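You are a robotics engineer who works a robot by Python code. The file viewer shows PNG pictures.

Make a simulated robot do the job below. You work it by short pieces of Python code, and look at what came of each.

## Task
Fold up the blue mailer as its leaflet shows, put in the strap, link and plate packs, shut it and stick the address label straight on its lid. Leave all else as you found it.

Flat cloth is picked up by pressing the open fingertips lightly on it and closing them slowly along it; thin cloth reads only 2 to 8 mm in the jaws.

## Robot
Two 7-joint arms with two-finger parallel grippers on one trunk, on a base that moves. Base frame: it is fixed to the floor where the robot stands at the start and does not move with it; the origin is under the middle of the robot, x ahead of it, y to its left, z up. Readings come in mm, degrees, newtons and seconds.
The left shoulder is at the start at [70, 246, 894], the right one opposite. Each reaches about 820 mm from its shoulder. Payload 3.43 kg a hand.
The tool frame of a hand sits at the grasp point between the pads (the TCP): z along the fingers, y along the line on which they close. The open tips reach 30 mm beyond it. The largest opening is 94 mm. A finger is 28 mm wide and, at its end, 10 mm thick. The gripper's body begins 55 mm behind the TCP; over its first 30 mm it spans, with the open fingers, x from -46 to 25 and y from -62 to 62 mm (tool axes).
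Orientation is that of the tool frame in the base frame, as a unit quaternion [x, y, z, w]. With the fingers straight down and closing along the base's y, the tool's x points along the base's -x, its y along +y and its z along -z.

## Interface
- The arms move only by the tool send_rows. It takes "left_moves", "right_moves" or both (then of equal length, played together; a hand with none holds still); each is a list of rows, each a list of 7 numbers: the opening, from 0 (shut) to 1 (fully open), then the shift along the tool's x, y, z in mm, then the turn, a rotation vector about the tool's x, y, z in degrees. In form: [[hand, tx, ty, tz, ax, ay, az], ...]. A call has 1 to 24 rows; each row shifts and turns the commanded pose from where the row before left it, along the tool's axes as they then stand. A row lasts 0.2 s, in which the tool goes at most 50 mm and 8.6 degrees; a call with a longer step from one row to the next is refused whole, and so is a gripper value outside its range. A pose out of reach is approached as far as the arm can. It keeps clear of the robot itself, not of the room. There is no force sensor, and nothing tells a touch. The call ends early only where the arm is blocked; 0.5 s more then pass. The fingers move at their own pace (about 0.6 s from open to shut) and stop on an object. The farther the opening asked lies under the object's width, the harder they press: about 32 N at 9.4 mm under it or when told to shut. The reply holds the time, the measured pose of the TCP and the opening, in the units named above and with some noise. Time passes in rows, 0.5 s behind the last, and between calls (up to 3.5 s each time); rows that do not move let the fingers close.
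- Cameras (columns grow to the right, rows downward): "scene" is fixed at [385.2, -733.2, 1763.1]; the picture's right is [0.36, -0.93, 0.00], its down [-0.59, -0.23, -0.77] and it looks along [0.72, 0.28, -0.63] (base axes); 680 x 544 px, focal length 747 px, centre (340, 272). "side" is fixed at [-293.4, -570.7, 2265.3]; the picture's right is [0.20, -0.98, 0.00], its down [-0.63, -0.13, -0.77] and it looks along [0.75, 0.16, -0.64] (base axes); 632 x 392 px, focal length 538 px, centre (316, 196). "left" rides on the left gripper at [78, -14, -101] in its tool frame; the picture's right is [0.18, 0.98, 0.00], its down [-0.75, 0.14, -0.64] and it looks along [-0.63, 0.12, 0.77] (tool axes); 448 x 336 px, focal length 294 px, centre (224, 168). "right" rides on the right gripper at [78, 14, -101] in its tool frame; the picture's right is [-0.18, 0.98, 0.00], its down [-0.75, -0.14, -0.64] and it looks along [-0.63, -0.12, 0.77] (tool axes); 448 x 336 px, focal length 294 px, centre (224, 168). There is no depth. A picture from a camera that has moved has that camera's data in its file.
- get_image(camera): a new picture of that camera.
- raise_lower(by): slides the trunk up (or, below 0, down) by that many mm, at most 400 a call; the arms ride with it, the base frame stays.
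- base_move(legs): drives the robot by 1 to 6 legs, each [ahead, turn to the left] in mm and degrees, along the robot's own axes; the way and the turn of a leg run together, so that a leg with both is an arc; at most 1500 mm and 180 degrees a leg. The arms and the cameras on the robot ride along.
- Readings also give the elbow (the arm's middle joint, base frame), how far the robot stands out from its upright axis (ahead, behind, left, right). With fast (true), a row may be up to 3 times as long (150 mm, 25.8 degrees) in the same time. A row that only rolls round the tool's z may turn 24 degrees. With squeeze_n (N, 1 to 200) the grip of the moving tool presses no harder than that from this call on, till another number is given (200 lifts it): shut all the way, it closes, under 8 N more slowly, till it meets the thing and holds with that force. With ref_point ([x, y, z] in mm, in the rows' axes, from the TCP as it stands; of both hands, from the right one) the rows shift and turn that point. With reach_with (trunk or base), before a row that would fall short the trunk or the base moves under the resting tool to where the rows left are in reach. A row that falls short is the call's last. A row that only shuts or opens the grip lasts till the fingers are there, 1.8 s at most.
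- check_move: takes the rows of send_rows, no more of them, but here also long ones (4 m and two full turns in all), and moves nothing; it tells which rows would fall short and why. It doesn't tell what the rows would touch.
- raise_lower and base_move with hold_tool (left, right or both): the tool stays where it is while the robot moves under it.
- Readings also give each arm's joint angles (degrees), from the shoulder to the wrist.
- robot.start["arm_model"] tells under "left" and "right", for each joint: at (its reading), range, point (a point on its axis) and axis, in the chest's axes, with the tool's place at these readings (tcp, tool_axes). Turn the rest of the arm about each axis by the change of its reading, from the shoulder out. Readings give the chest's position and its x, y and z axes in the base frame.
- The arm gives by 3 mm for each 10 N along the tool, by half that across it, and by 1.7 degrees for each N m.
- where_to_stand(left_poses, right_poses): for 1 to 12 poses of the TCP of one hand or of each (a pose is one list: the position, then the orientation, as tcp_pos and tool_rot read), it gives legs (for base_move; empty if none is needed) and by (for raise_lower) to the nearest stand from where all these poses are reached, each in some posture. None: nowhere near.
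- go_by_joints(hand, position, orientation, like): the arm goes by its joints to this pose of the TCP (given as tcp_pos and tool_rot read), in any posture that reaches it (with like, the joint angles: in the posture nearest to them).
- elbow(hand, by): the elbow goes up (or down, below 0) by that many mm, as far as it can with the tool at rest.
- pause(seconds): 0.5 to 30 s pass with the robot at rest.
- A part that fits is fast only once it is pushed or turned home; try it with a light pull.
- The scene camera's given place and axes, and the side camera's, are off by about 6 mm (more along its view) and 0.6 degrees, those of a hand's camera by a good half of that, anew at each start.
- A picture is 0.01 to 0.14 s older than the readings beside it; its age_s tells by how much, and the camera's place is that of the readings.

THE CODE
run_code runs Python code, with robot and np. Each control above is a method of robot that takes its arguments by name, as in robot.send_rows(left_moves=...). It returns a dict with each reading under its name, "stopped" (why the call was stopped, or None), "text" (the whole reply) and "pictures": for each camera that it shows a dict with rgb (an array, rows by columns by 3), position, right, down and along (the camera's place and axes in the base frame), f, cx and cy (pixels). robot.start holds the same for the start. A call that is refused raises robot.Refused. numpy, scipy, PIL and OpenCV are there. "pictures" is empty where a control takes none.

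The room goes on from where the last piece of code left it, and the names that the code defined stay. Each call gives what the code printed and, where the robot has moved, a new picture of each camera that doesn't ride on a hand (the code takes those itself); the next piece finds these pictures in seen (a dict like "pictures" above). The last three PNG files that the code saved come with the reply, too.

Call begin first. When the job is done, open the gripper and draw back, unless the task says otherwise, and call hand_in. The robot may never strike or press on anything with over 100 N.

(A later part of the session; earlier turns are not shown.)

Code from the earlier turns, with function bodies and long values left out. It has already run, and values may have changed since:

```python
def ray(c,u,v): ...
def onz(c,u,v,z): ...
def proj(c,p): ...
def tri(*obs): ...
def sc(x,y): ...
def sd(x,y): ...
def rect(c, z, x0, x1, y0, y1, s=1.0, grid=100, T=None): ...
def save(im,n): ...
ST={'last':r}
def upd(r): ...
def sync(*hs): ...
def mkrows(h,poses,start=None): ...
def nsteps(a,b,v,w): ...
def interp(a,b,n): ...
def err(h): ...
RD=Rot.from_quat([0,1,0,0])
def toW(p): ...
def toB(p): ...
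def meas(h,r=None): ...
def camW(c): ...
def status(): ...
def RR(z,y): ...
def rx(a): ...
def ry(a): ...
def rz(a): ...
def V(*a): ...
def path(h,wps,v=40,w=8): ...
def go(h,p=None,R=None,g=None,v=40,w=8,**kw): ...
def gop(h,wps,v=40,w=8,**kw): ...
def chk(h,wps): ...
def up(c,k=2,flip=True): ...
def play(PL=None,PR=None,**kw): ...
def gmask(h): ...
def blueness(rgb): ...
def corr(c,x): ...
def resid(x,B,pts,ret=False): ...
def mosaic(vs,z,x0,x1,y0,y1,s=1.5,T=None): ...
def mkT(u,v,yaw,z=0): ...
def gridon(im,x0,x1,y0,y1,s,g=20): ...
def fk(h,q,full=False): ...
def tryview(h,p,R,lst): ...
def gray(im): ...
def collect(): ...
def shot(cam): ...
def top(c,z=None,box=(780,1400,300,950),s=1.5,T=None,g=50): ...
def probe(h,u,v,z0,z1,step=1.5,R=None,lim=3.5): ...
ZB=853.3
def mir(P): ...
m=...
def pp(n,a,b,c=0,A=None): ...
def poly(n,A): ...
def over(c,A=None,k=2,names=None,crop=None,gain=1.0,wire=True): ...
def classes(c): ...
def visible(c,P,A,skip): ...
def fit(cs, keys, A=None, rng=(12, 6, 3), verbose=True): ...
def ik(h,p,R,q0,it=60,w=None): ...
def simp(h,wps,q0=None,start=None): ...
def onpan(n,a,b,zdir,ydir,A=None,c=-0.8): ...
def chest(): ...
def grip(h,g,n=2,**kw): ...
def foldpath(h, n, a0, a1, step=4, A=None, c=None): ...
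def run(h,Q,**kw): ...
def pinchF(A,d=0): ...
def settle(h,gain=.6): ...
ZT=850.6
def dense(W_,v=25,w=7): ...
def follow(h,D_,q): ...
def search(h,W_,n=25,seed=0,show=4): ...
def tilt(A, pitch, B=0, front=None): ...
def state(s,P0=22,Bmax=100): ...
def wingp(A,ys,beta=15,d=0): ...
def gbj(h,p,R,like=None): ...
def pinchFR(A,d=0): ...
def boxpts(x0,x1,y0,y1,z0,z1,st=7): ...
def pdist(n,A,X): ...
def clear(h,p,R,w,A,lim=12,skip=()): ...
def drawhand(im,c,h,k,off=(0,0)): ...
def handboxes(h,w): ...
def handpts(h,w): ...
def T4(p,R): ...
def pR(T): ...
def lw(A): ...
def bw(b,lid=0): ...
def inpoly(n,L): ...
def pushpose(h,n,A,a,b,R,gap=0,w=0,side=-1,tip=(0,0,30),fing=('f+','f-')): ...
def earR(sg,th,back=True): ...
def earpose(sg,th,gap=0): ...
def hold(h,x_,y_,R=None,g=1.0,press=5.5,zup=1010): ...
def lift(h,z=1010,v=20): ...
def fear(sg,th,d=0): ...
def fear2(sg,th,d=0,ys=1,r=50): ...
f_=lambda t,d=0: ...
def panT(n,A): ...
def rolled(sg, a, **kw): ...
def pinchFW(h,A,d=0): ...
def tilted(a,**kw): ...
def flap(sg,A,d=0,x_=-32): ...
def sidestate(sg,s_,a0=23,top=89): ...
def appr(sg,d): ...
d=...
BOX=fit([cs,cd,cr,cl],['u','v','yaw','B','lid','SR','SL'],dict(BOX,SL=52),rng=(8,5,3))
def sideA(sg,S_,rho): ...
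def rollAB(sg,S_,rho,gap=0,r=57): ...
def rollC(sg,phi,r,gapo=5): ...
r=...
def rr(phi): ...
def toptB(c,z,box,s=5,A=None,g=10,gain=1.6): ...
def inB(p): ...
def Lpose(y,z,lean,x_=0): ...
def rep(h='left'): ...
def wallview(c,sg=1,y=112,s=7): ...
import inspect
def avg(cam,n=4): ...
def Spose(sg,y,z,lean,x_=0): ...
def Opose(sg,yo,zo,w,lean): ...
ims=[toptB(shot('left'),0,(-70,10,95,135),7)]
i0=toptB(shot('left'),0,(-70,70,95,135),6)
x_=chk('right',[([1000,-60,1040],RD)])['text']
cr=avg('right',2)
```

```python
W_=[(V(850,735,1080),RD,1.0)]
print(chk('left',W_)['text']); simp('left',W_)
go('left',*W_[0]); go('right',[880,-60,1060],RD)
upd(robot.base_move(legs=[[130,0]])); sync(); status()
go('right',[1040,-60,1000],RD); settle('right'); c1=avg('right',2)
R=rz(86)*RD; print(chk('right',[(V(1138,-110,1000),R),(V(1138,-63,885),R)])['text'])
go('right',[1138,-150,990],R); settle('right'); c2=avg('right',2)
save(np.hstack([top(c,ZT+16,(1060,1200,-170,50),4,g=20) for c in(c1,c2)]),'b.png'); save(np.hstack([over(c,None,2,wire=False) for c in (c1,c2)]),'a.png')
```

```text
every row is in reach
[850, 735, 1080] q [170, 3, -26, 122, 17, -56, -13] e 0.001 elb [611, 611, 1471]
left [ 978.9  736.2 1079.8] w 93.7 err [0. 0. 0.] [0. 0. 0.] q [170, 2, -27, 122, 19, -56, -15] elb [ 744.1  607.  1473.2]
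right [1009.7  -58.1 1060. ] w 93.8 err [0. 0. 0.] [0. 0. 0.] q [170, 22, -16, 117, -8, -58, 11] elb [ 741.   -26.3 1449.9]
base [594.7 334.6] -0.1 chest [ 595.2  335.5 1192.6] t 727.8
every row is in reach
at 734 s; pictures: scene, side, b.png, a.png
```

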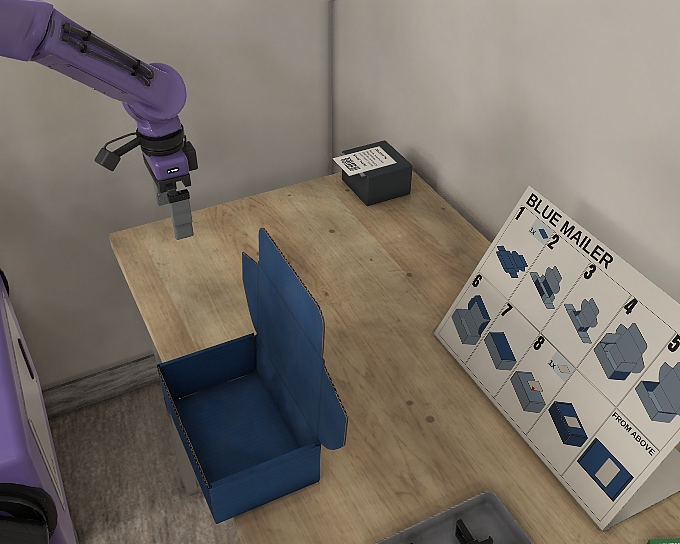

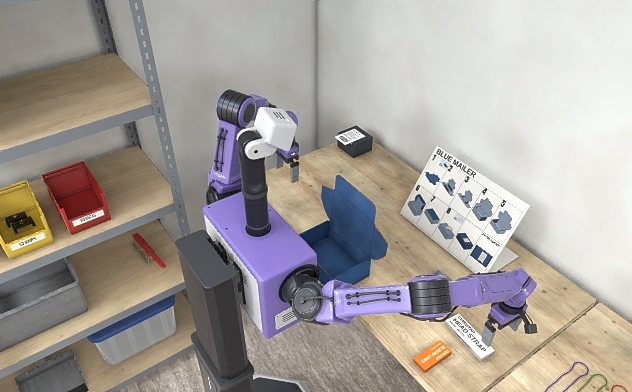

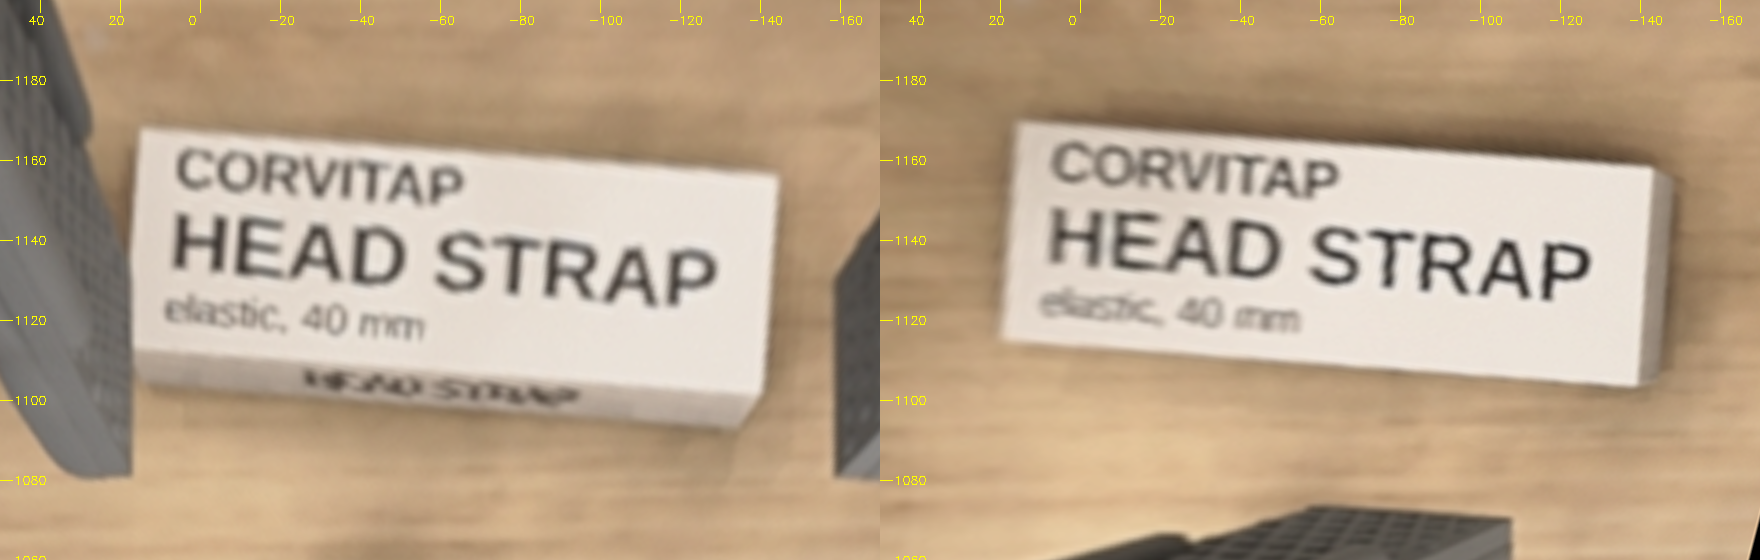

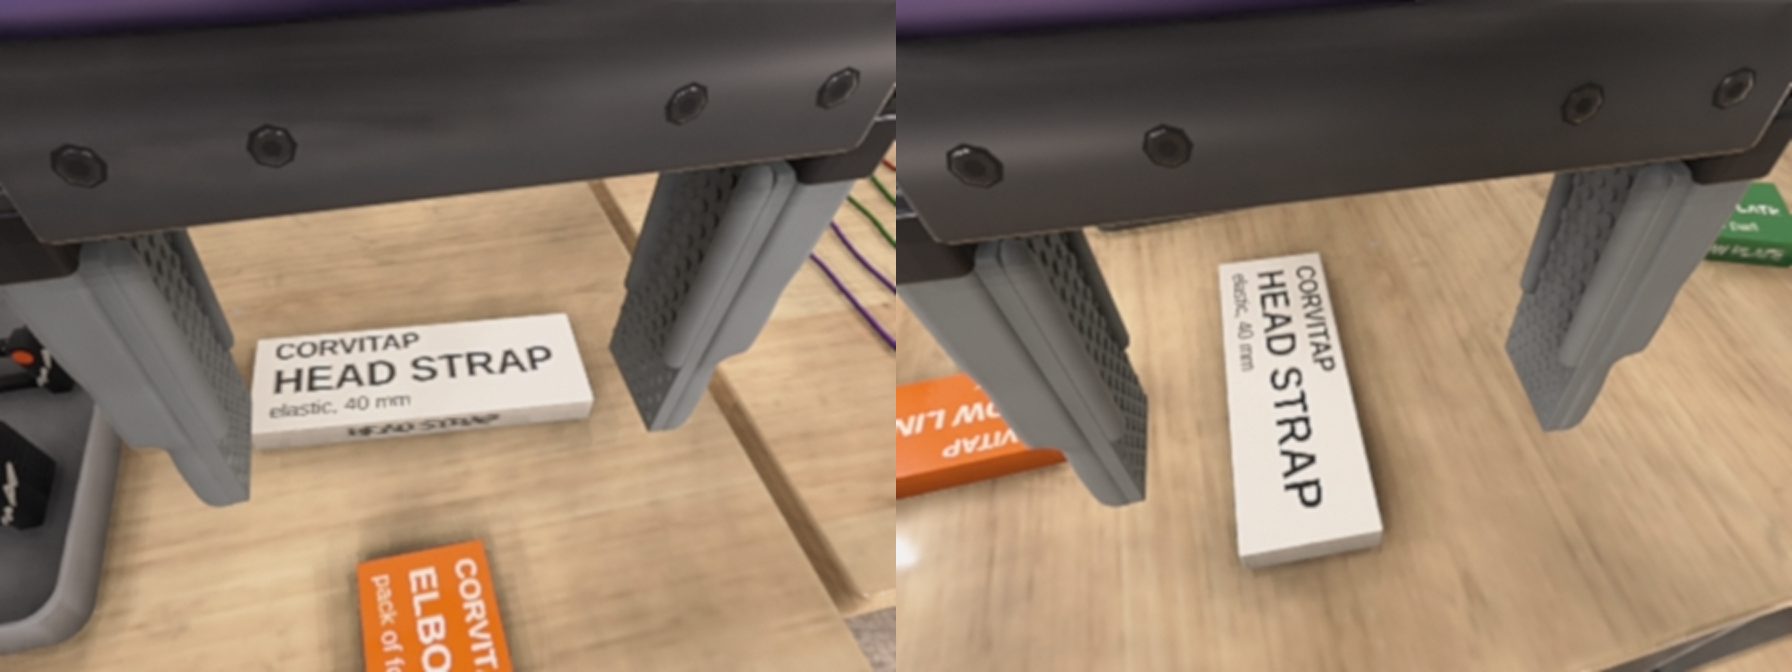

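```python
R=rz(85.9)*RD
Rb=rz(90+BOX['yaw'])*RD
W_=[(V(1136.5,-62.5,930),R,.8),(V(1136.5,-62.5,883),R),(V(1136.5,-62.5,1010),R),(V(965,100,1010),Rb),(V(965,429,1010),Rb),(pp('base',10,0,33.5),Rb)]
print(chk('right',W_)['text']); simp('right',W_)
print(clear('right',*W_[-1][:2],64,BOX,15))
go('right',*W_[0]); settle('right'); go('right',W_[1][0],v=12); settle('right')
print(grip('right',0,n=4,squeeze_n=18),err('right'))
go('right',[1136.5,-62.5,905],v=6); go('right',W_[2][0],v=25); gop('right',W_[3:5],v=30); settle('right')
cs_=shot('scene'); cr=shot('right'); print(ST['last']['right_grip_width'])
A=fit([cs_,cr,shot('left')],['u','v','yaw','B','lid'],BOX,rng=(6,3))
save(over(cr,A,2),'a.png'); status()
```

```text
every row is in reach
[1136, -62, 930] q [129, 39, 14, 85, -31, -61, -60] e 0.0 elb [862, -89, 1311]
[1136, -62, 883] q [121, 39, 16, 83, -33, -55, -61] e 0.0 elb [878, -86, 1286]
[1136, -62, 1010] q [139, 39, 13, 87, -25, -71, -57] e 0.0 elb [835, -90, 1345]
[965, 100, 1010] q [163, 31, 12, 134, -36, -52, -34] e 0.0 elb [767, -54, 1423]
[965, 429, 1010] q [142, -14, 51, 99, -12, -58, -7] e 0.0 elb [850, 182, 1396]
[970, 429, 887] q [126, -23, 42, 94, -26, -44, -6] e 0.0 elb [889, 219, 1325]
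{'f+:table': 6, 'f+:base': 5, 'f-:table': 6, 'f-:base': 5}
53.4 (array([ 0.3, -0.3, -0.4]), array([ 0.2, -0.1,  0.2]))
53.4
fit n 161 med 0.89 {'u': (962.4, 0.4), 'v': (431.4, 0.3), 'yaw': (0.4, 0.1), 'B': (84.6, 0.5), 'lid': (1.8, 0.7)}
left [ 981.2  734.3 1079.9] w 93.7 err [ 2.4 -1.9  0.1] [0. 0. 0.] q [170, 2, -27, 122, 19, -56, -15] elb [ 745.9  603.9 1472.9]
right [ 966.1  429.6 1010. ] w 53.4 err [1.1 0.6 0. ] [ 0.2  0.1 -0.1] q [141, -14, 51, 98, -13, -58, -6] elb [ 854.2  181.1 1393. ]
base [594.7 334.6] -0.1 chest [ 596.3  336.6 1192.9] t 747.0
at 747 s; pictures: scene, side, a.png
```

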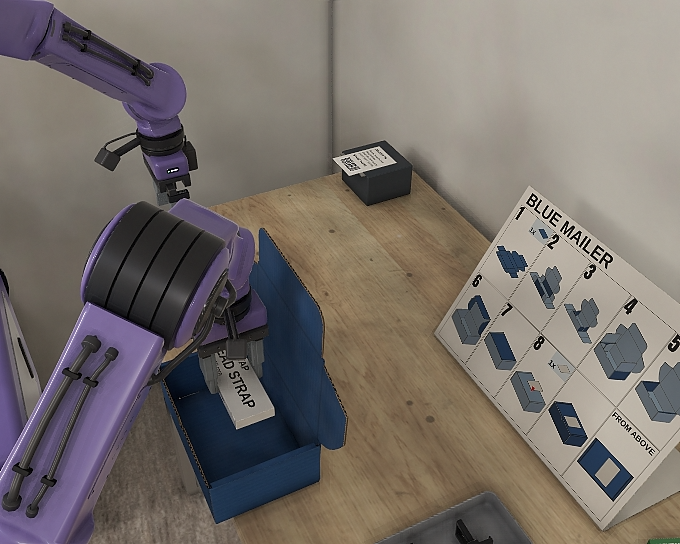

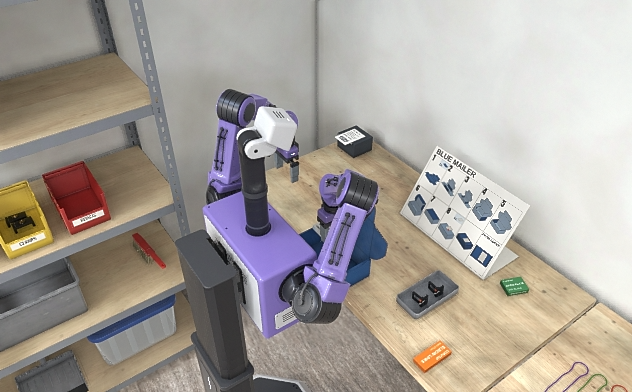

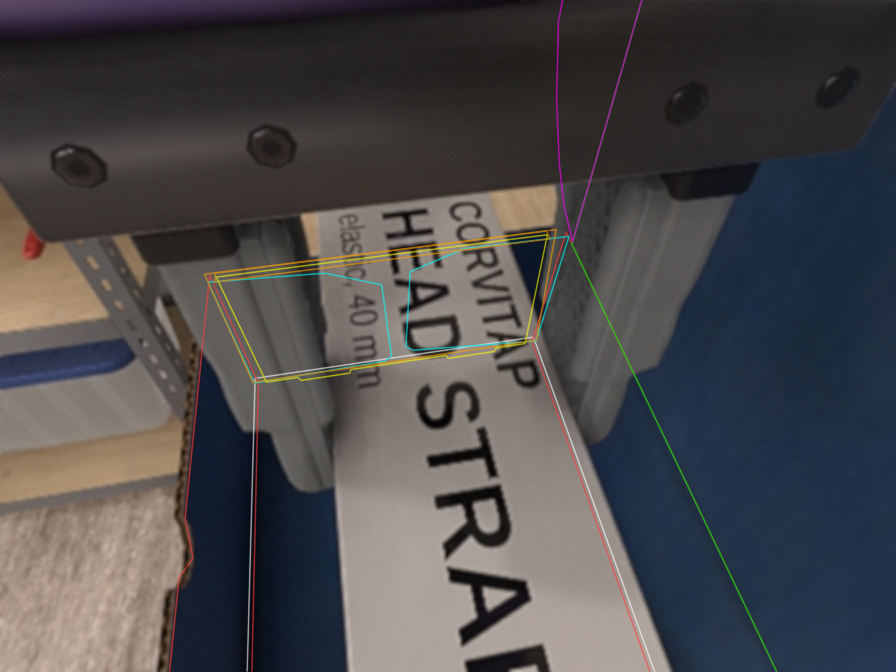

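```python
BOX.update(u=961.5,v=430.3,yaw=.4,B=85,lid=1.5)
print(clear('right',pp('base',17,0,33),Rb,62,BOX,14))
go('right',pp('base',12,0,120),Rb,v=20); go('right',pp('base',16,0,48),v=15); settle('right'); go('right',pp('base',16,0,32.8),v=4); print(err('right'))
print(grip('right',62/94,n=3,squeeze_n=200)); go('right',pp('base',16,0,60),v=8); go('right',pp('base',0,0,125),v=20)
cr=shot('right'); save(toptB(cr,15,(-80,85,-120,120),3.5,gain=1.0,g=20),'a.png')
Rp=rz(BOX['yaw'])*ry(-12)*RD; print(Rp.apply([0,0,1]))
for x_ in(-35,4): print(clear('right',pp('base',x_,0,7)-Rp.apply([0,0,30]),Rp,0,BOX,14))
```

```text
{'f+:table': 6, 'f+:base': 4, 'f-:table': 6, 'f-:base': 4, 'body:lid': 14}
(array([-0.2, -0.4,  0.3]), array([ 0. , -0.3,  0. ]))
62.7
[ 0.2  0.  -1. ]
{'f+:table': 7, 'f+:base': 5, 'f+:F': 12, 'f-:table': 7, 'f-:base': 5, 'f-:F': 12, 'body:F': 6}
{'f+:table': 7, 'f+:base': 5, 'f-:table': 7, 'f-:base': 5}
at 755 s; pictures: scene, side, a.png
```

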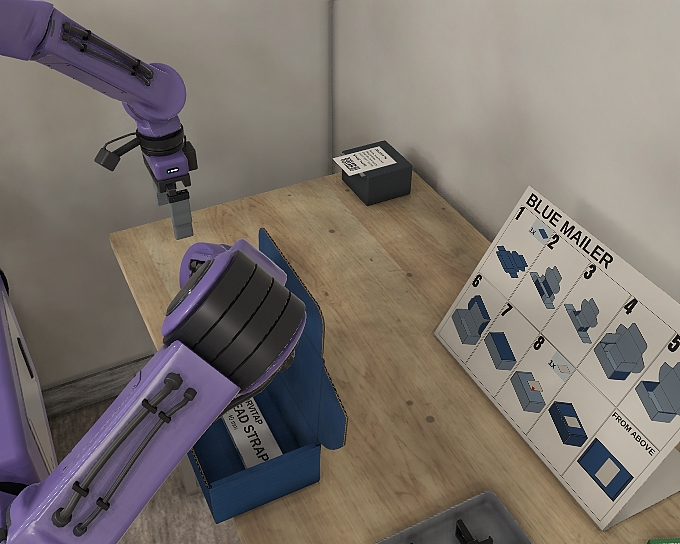

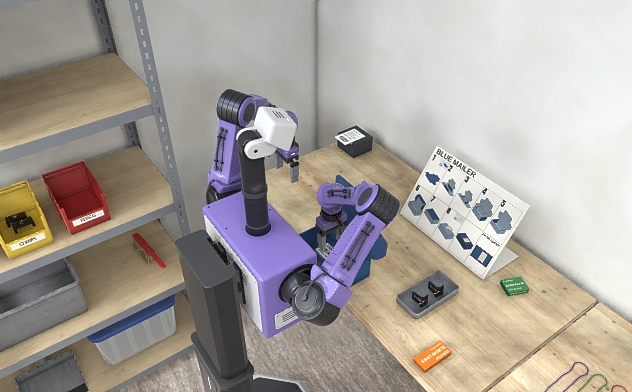

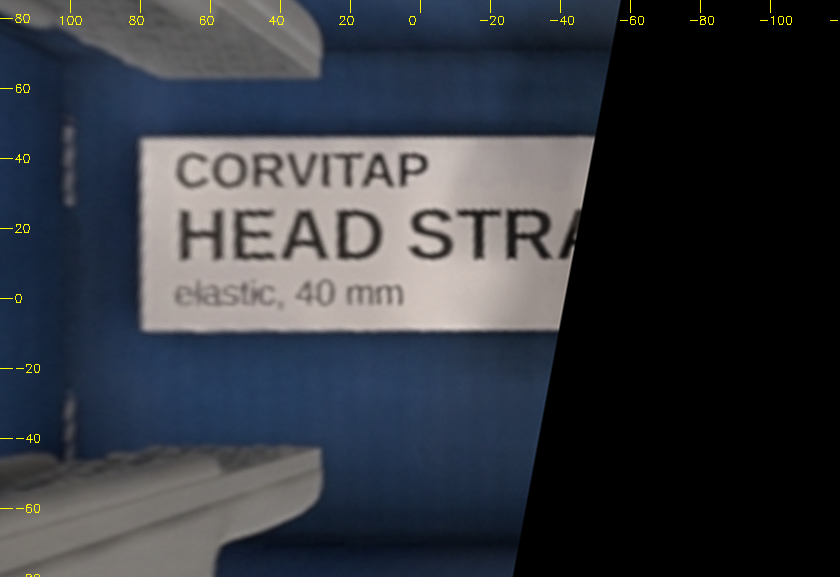

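```python
go('right',pp('base',-12,0,125),g=0); go('right',pp('base',-26,0,75),v=15); go('right',pp('base',-26,0,34),v=10); settle('right')
go('right',pp('base',7,0,34),v=4); print(err('right')); go('right',pp('base',-3,0,36),v=5); go('right',pp('base',0,-20,135),v=20,g=.8)
cr=shot('right'); save(toptB(cr,15,(-80,85,-120,120),3.5,gain=1.0,g=20),'a.png')
go('right',[955,300,1010]); go('right',[950,-50,990],RD); settle('right')
c1=avg('right',2); save(top(c1,ZT+20,(920,1070,-120,20),5,g=20),'b.png')
```

```text
(array([-1.6, -0.7,  3.3]), array([ 0.2, -0.2,  0. ]))
at 770 s; pictures: scene, side, a.png, b.png
```

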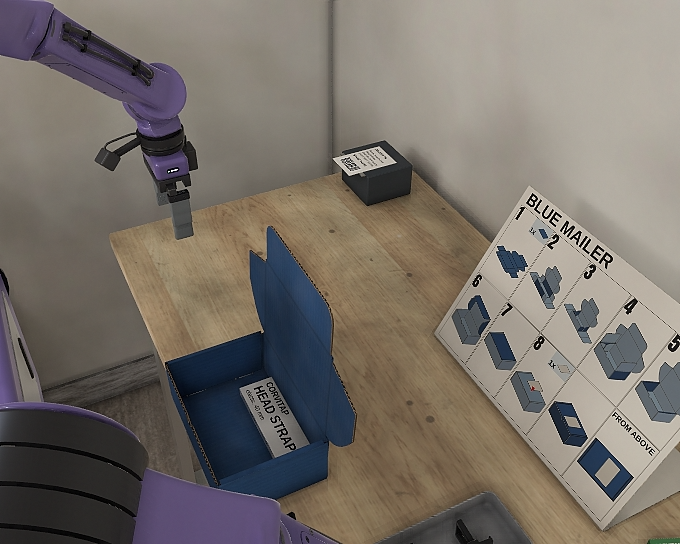

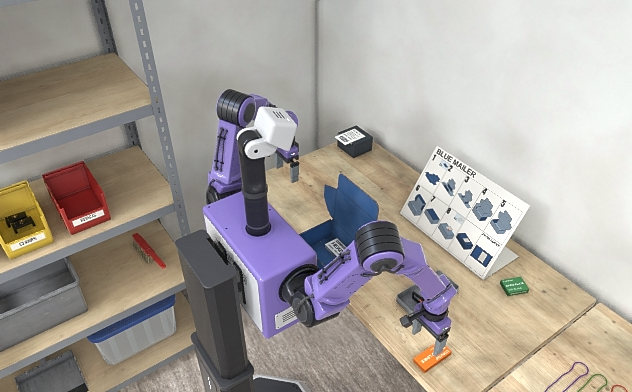

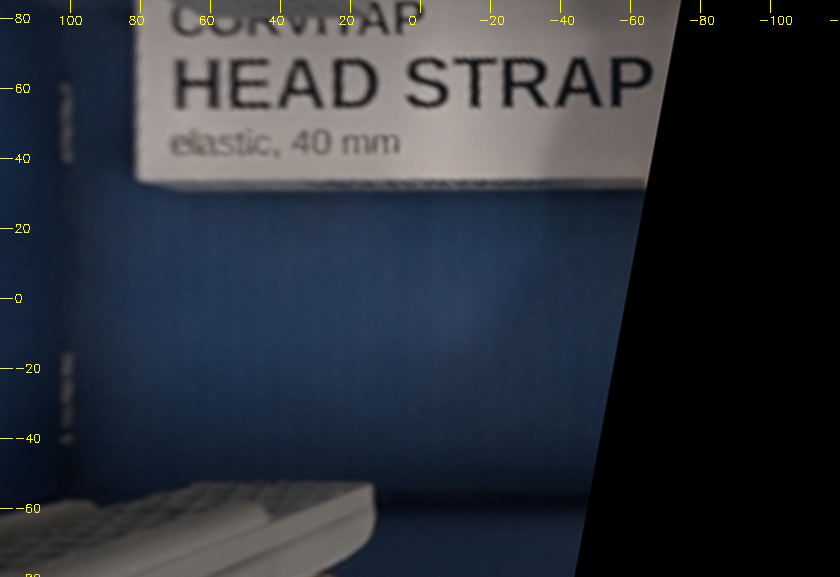

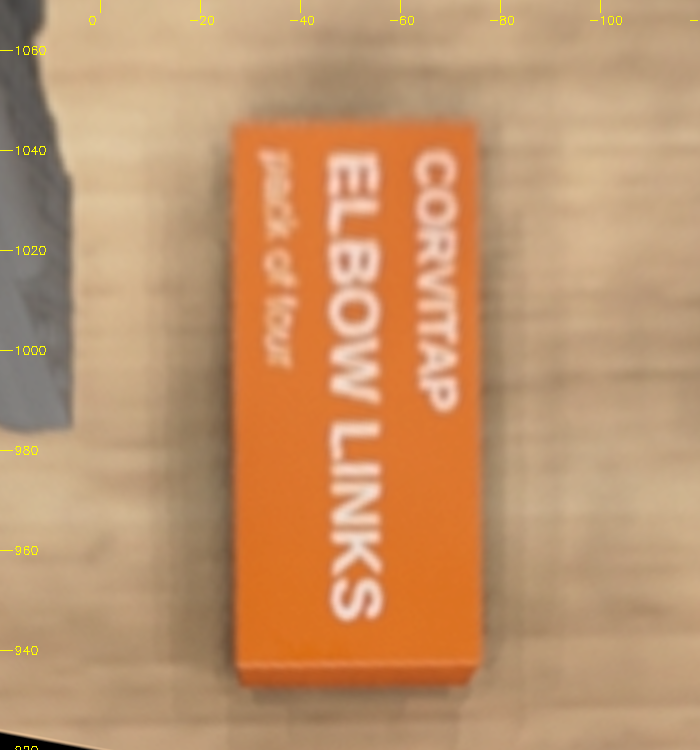

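```python
R=rz(-.3)*RD
go('right',[991.5,-51.3,930],R,.75); settle('right'); go('right',[991.5,-51.3,883],v=12); settle('right')
print(grip('right',0,n=4,squeeze_n=18),err('right'))
go('right',[991.5,-51.3,905],v=6); go('right',[991.5,-51.3,1010],v=25)
cs_=shot('scene'); cl=shot('left'); cd=shot('side')
A=fit([cs_,cl,cd],['u','v','yaw','B','lid'],dict(BOX,u=973),rng=(6,3))
gop('right',[(V(950,150,1010),Rb),(V(948,400,1010),Rb)],v=30); settle('right')
cr=shot('right'); A=fit([cs_,cl,cd,cr],['u','v','yaw','B','lid'],A,rng=(6,3))
save(over(cr,A,2),'a.png'); save(over(cs_,A,3,crop=(130,210,380,544)),'b.png'); save(toptB(cr,0,(-80,85,0,130),4,A,gain=1.3,g=20),'c.png')
```

```text
48.6 (array([ 0.3, -0.8,  0.2]), array([-0.2, -0.1,  0. ]))
fit n 302 med 0.46 {'u': (974.6, 0.5), 'v': (432.7, 0.3), 'yaw': (0.7, 0.1), 'B': (85.7, 0.5), 'lid': (0.4, 0.6)}
fit n 305 med 0.47 {'u': (974.6, 0.3), 'v': (432.6, 0.3), 'yaw': (0.7, 0.1), 'B': (85.8, 0.4), 'lid': (0.2, 0.6)}
at 783 s; pictures: scene, side, a.png, b.png, c.png
```

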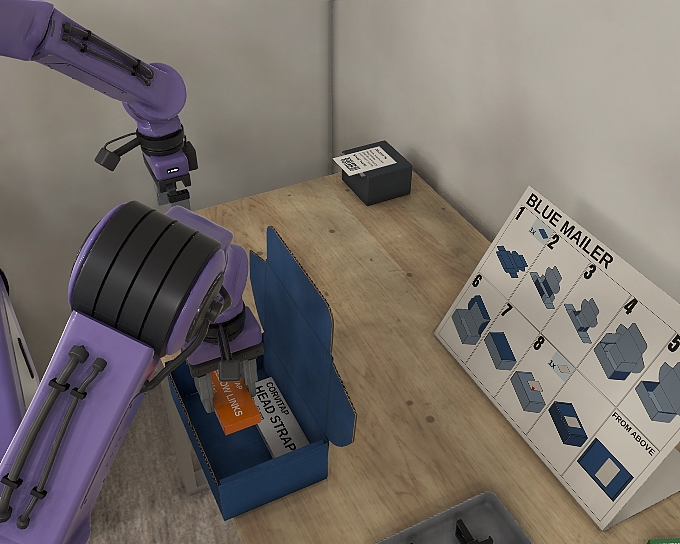

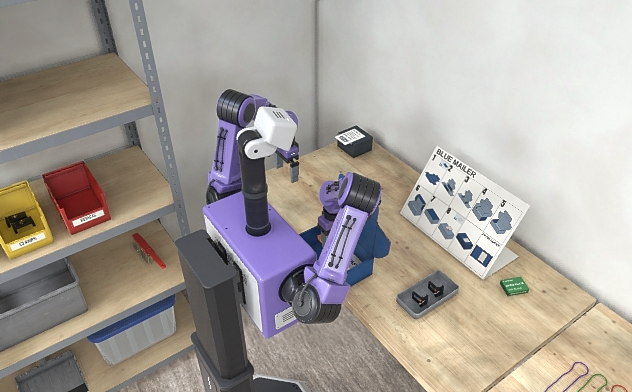

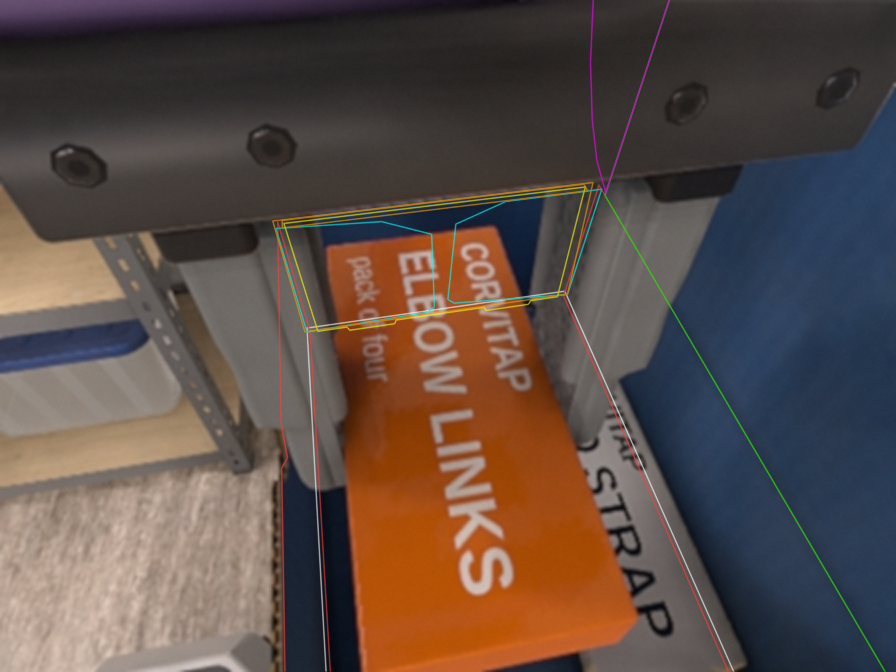

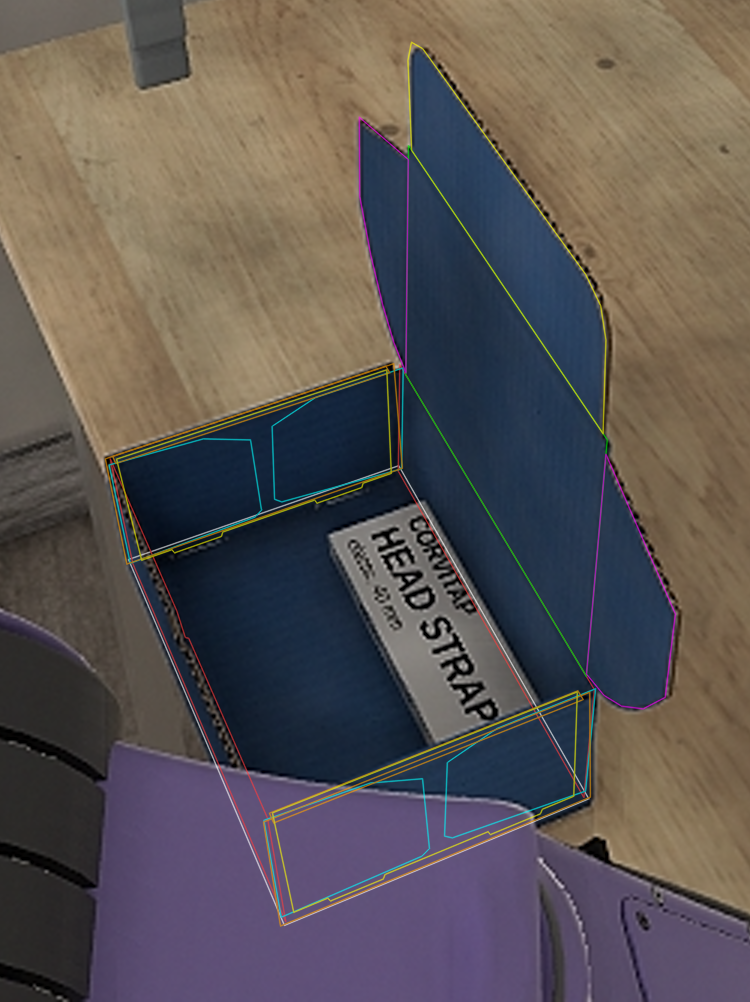

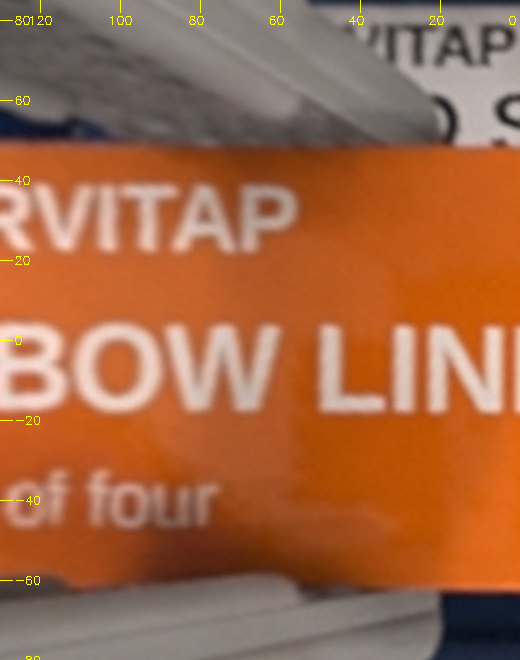

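```python
BOX.update(u=973.5,v=431,yaw=.6,B=85.5,lid=.7); Rb=rz(90+BOX['yaw'])*RD
print(clear('right',pp('base',-23,44,33),Rb,56,BOX,10))
go('right',pp('base',-23,44,140),Rb,v=25); settle('right'); go('right',pp('base',-23,44,55),v=12); settle('right')
c=shot('right'); go('right',pp('base',-23,44,32.8),v=4); print(err('right'))
print(grip('right',55/94,n=3,squeeze_n=200)); go('right',pp('base',-23,44,60),v=7); go('right',pp('base',-20,30,135),v=20); go('right',pp('base',-10,-10,135),g=1.0)
cr=shot('right'); save(toptB(cr,18,(-80,85,-120,120),3.5,gain=1.0,g=20),'a.png'); save(over(c,None,2,wire=False),'b.png')
go('right',[950,250,1020]); go('right',[1080,-60,1030],rz(-10)*ry(-15)*RD); settle('right')
c1=avg('right',2); save(over(c1,None,2,wire=False),'c.png')
```

```text
{'f+:table': 6, 'f+:base': 4, 'f-:table': 6, 'f-:base': 4, 'body:F': 9}
(array([-0.8, -2.1,  0.9]), array([-0.2, -0.1, -0.1]))
54.4
at 800 s; pictures: scene, side, a.png, b.png, c.png
```

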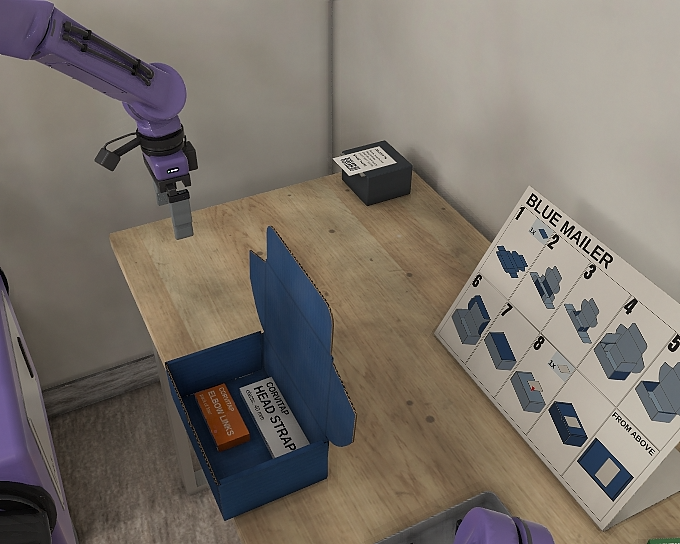

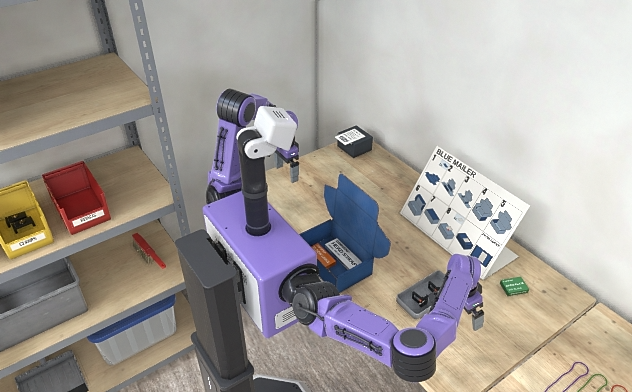

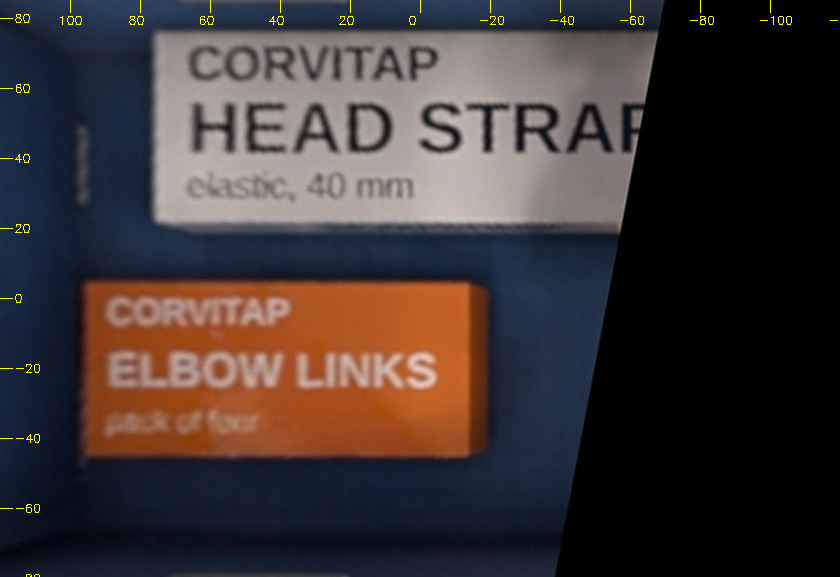

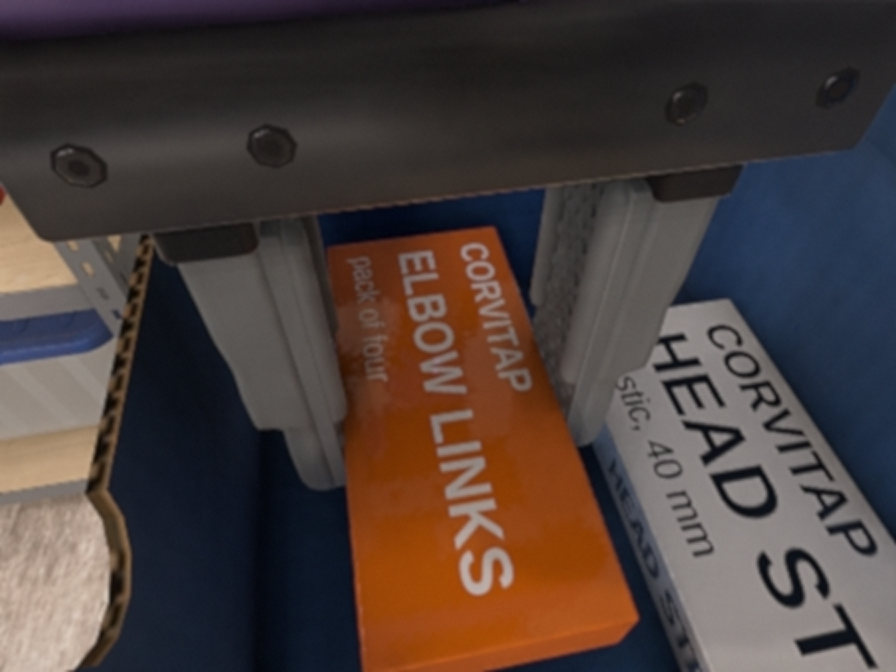

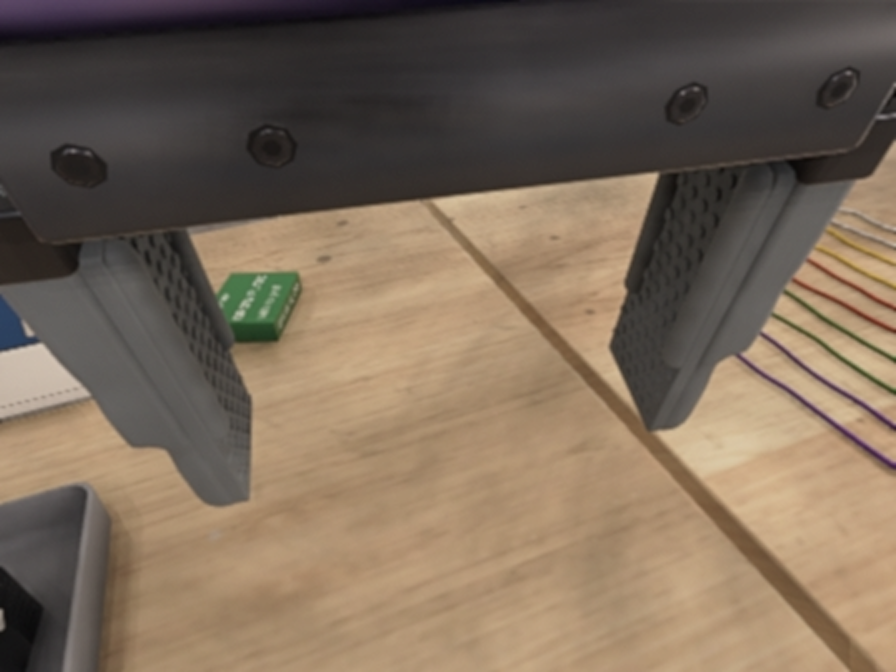

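```python
status()
R=ry(-30)*RD; W_=[(V(1230,-30,1000),R)]
print(chk('right',W_)['text']); simp('right',W_)
x_=chk('right',W_)['text']
if 'short' not in x_:
    go('right',*W_[0]); settle('right'); c2=avg('right',2)
    save(over(c2,None,2,wire=False),'c.png'); save(np.hstack([top(c,ZT+20,(1320,1480,-90,110),4,g=20) for c in(c1,c2)]),'a.png'); status()
```

```text
left [ 979.7  736.  1078.6] w 93.7 err [ 0.8 -0.2 -1.2] [0. 0. 0.] q [170, 2, -27, 122, 19, -56, -15] elb [ 745.4  604.  1471.7]
right [1079.4  -61.7 1029.9] w 94.1 err [-0.6 -1.7 -0.1] [ 0.2  0.1 -0.1] q [154, 74, 22, 114, -65, -82, 65] elb [ 726.8 -186.5 1263.2]
base [594.7 334.6] -0.1 chest [ 596.5  336.  1192.6] t 800.4
every row is in reach
[1230, -30, 1000] q [124, 52, 37, 90, -73, -48, 46] e 0.0 elb [836, -129, 1282]
left [ 979.5  736.  1078.7] w 93.7 err [ 0.6 -0.2 -1.1] [0. 0. 0.] q [170, 2, -27, 122, 19, -56, -15] elb [ 745.4  603.8 1471.7]
right [1231.4  -30.1 1000.1] w 94.1 err [ 1.4 -0.1  0.1] [-0.1 -0.3 -0.3] q [125, 52, 37, 90, -73, -47, 47] elb [ 838.9 -127.4 1284.2]
base [594.7 334.6] -0.1 chest [ 596.8  336.7 1193.2] t 802.4
at 802 s; pictures: scene, side, c.png, a.png
```

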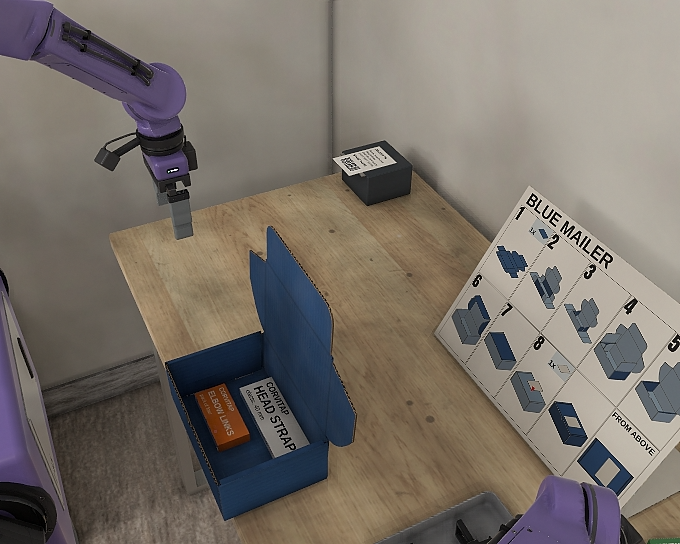

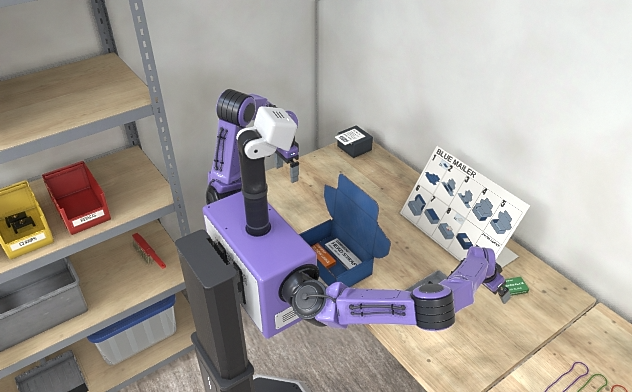

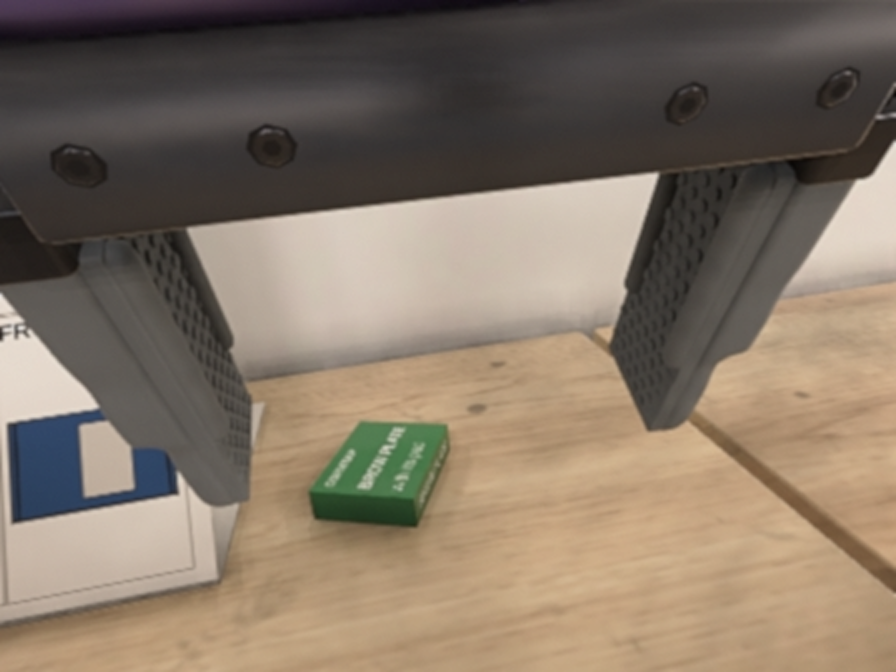

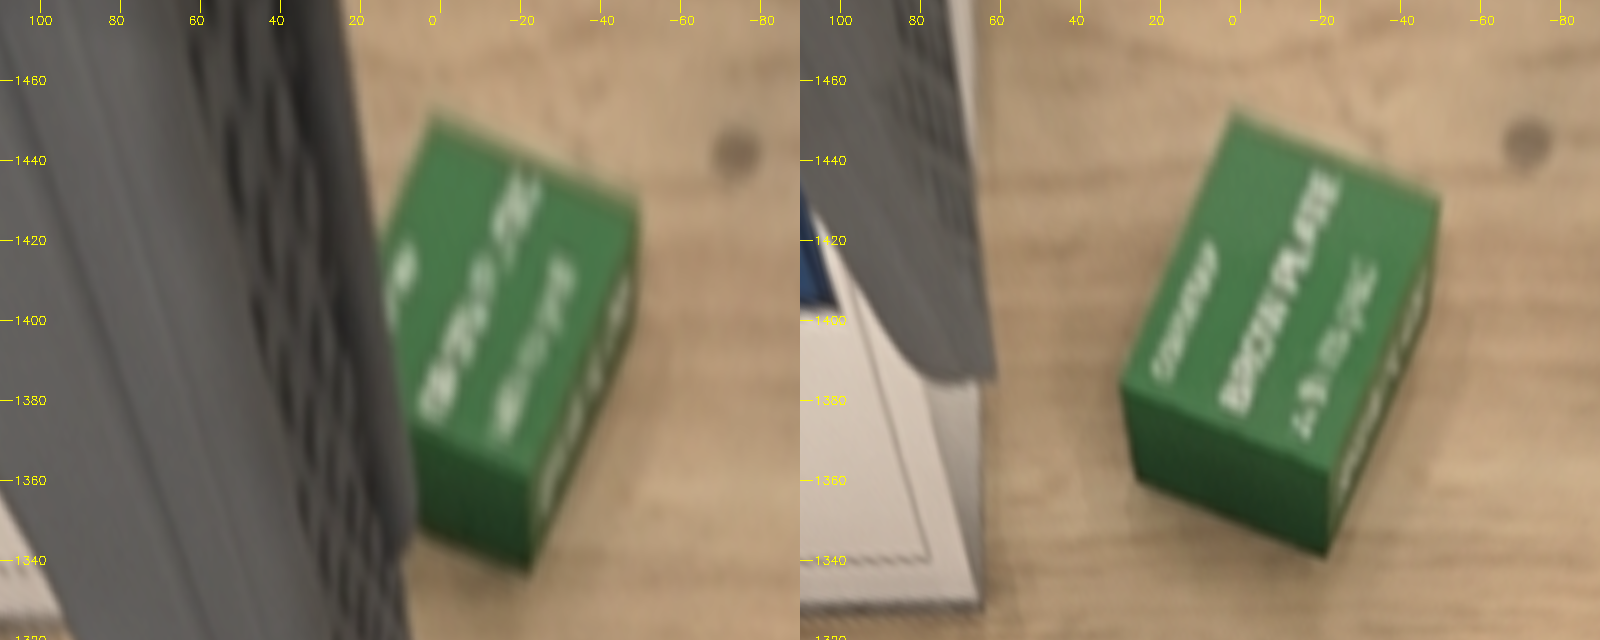

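```python
print(onz(c2,V(448-218/2,336-582/2),ZT), onz(c2,V(448-265/2,336-403/2),ZT), onz(seen_:=shot('scene'),V(603,529),ZT))
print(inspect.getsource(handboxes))
go('right',[1200,-45,1000])
r=upd(robot.base_move(legs=[[70,0]])); print(r['stopped']); sync(); status()
Rg=rz(-18)*ry(-38)*RD; d=rz(-22.6).apply([1,0,0]); pg=V(1407,-10.5,885.3)-13*d
W_=[(pg-Rg.apply([0,0,45])+V(0,-4,15),Rg,.85),(pg,Rg)]
print(chk('right',W_)['text']); simp('right',W_)
X=np.vstack([Rg.apply(x)+pg for x in handpts('right',80).values()]); m=X[:,0]>1335; print('max v',X[m,1].max(),'min z',X[:,2].min())
```

```text
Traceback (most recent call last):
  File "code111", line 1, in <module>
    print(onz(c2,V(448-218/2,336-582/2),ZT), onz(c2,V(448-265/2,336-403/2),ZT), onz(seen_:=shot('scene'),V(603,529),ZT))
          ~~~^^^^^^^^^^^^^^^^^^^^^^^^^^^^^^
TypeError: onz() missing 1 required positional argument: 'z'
at 802 s; pictures: none, as the robot has not moved
```

```python
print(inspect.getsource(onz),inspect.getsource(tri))
print(onz(c2,448-218/2,336-582/2,ZT), onz(c2,448-265/2,336-403/2,ZT), onz(shot('scene'),603,529,ZT))
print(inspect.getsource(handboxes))
go('right',[1200,-45,1000])
r=upd(robot.base_move(legs=[[70,0]])); print(r['stopped']); sync(); status()
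Rg=rz(-18)*ry(-38)*RD; d=rz(-22.6).apply([1,0,0]); pg=V(1407,-10.5,885.3)-13*d
W_=[(pg-Rg.apply([0,0,45])+V(0,-4,15),Rg,.85),(pg,Rg)]
print(chk('right',W_)['text']); simp('right',W_)
X=np.vstack([Rg.apply(x)+pg for x in handpts('right',80).values()]); m=X[:,0]>1335; print('max v',X[m,1].max(),'min z',X[:,2].min())
```

```text
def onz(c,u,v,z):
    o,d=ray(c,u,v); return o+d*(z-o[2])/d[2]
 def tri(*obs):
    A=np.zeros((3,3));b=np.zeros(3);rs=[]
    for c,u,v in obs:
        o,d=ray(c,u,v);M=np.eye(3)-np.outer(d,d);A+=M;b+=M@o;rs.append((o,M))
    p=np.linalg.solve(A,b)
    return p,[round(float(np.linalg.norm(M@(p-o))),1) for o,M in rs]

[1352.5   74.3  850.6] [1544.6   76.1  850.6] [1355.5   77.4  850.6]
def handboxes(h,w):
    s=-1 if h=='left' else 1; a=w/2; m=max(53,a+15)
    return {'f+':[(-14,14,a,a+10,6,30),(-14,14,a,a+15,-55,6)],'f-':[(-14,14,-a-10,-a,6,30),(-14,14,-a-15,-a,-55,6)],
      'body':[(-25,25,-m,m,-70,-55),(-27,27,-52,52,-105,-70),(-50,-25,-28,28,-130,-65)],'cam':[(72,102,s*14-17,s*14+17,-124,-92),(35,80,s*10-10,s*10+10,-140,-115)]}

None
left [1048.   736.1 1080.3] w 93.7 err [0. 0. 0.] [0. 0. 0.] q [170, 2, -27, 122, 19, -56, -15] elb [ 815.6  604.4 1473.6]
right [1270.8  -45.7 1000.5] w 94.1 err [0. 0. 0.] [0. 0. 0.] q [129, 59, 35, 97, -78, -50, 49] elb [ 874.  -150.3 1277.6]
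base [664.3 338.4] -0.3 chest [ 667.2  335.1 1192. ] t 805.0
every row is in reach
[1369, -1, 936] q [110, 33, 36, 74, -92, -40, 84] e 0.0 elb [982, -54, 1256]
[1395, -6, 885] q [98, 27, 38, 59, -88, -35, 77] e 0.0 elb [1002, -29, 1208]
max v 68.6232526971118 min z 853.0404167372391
at 805 s; pictures: scene, side
```

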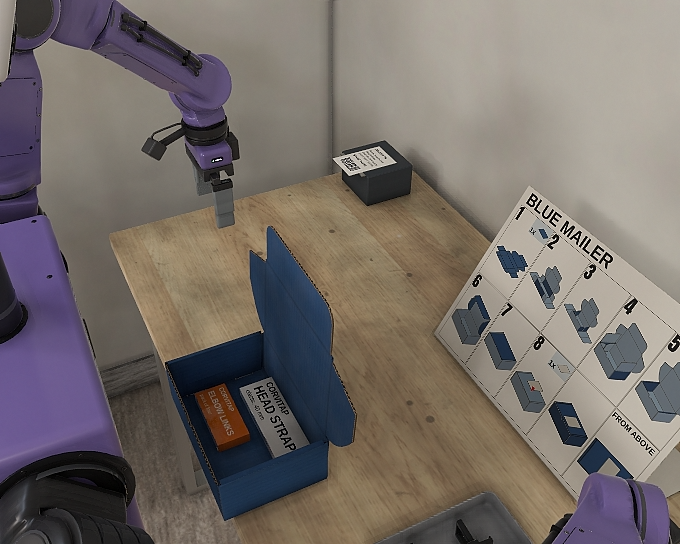

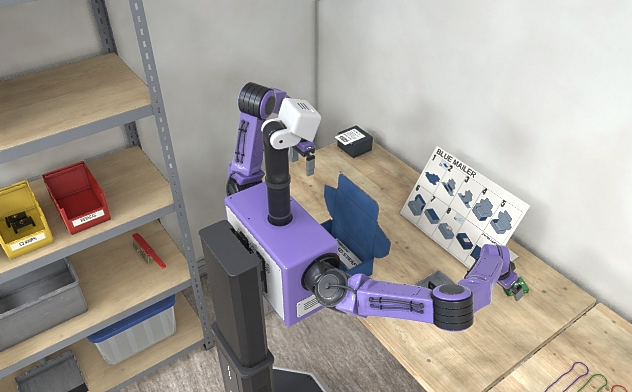

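```python
Rg=rz(-16)*ry(-38)*RD; pg=V(1407,-11.5,885.3)-13*d
pa=pg-Rg.apply([0,0,45])+V(0,-6,15)
go('right',pa+V(-25,-15,20),Rg,.83,v=20); go('right',pa,v=15); settle('right'); c=shot('right')
go('right',pg+V(0,0,12),v=8); go('right',pg,v=4); print(err('right'))
print(grip('right',0,n=4,squeeze_n=18),err('right')); c3=shot('right')
go('right',pg+V(-3,-4,20),v=5); go('right',pg+V(-30,-30,50),v=15); print(ST['last']['right_grip_width'])
save(np.hstack([over(k,None,2,wire=False) for k in(c,c3)]),'a.png'); save(over(shot('right'),None,2,wire=False),'b.png')
```

```text
(array([-1.2, -1.2,  0.7]), array([0.2, 0.1, 0.3]))
56.3 (array([-1.2, -1.1,  0.9]), array([ 0. , -0.1,  0.2]))
56.3
at 818 s; pictures: scene, side, a.png, b.png
```

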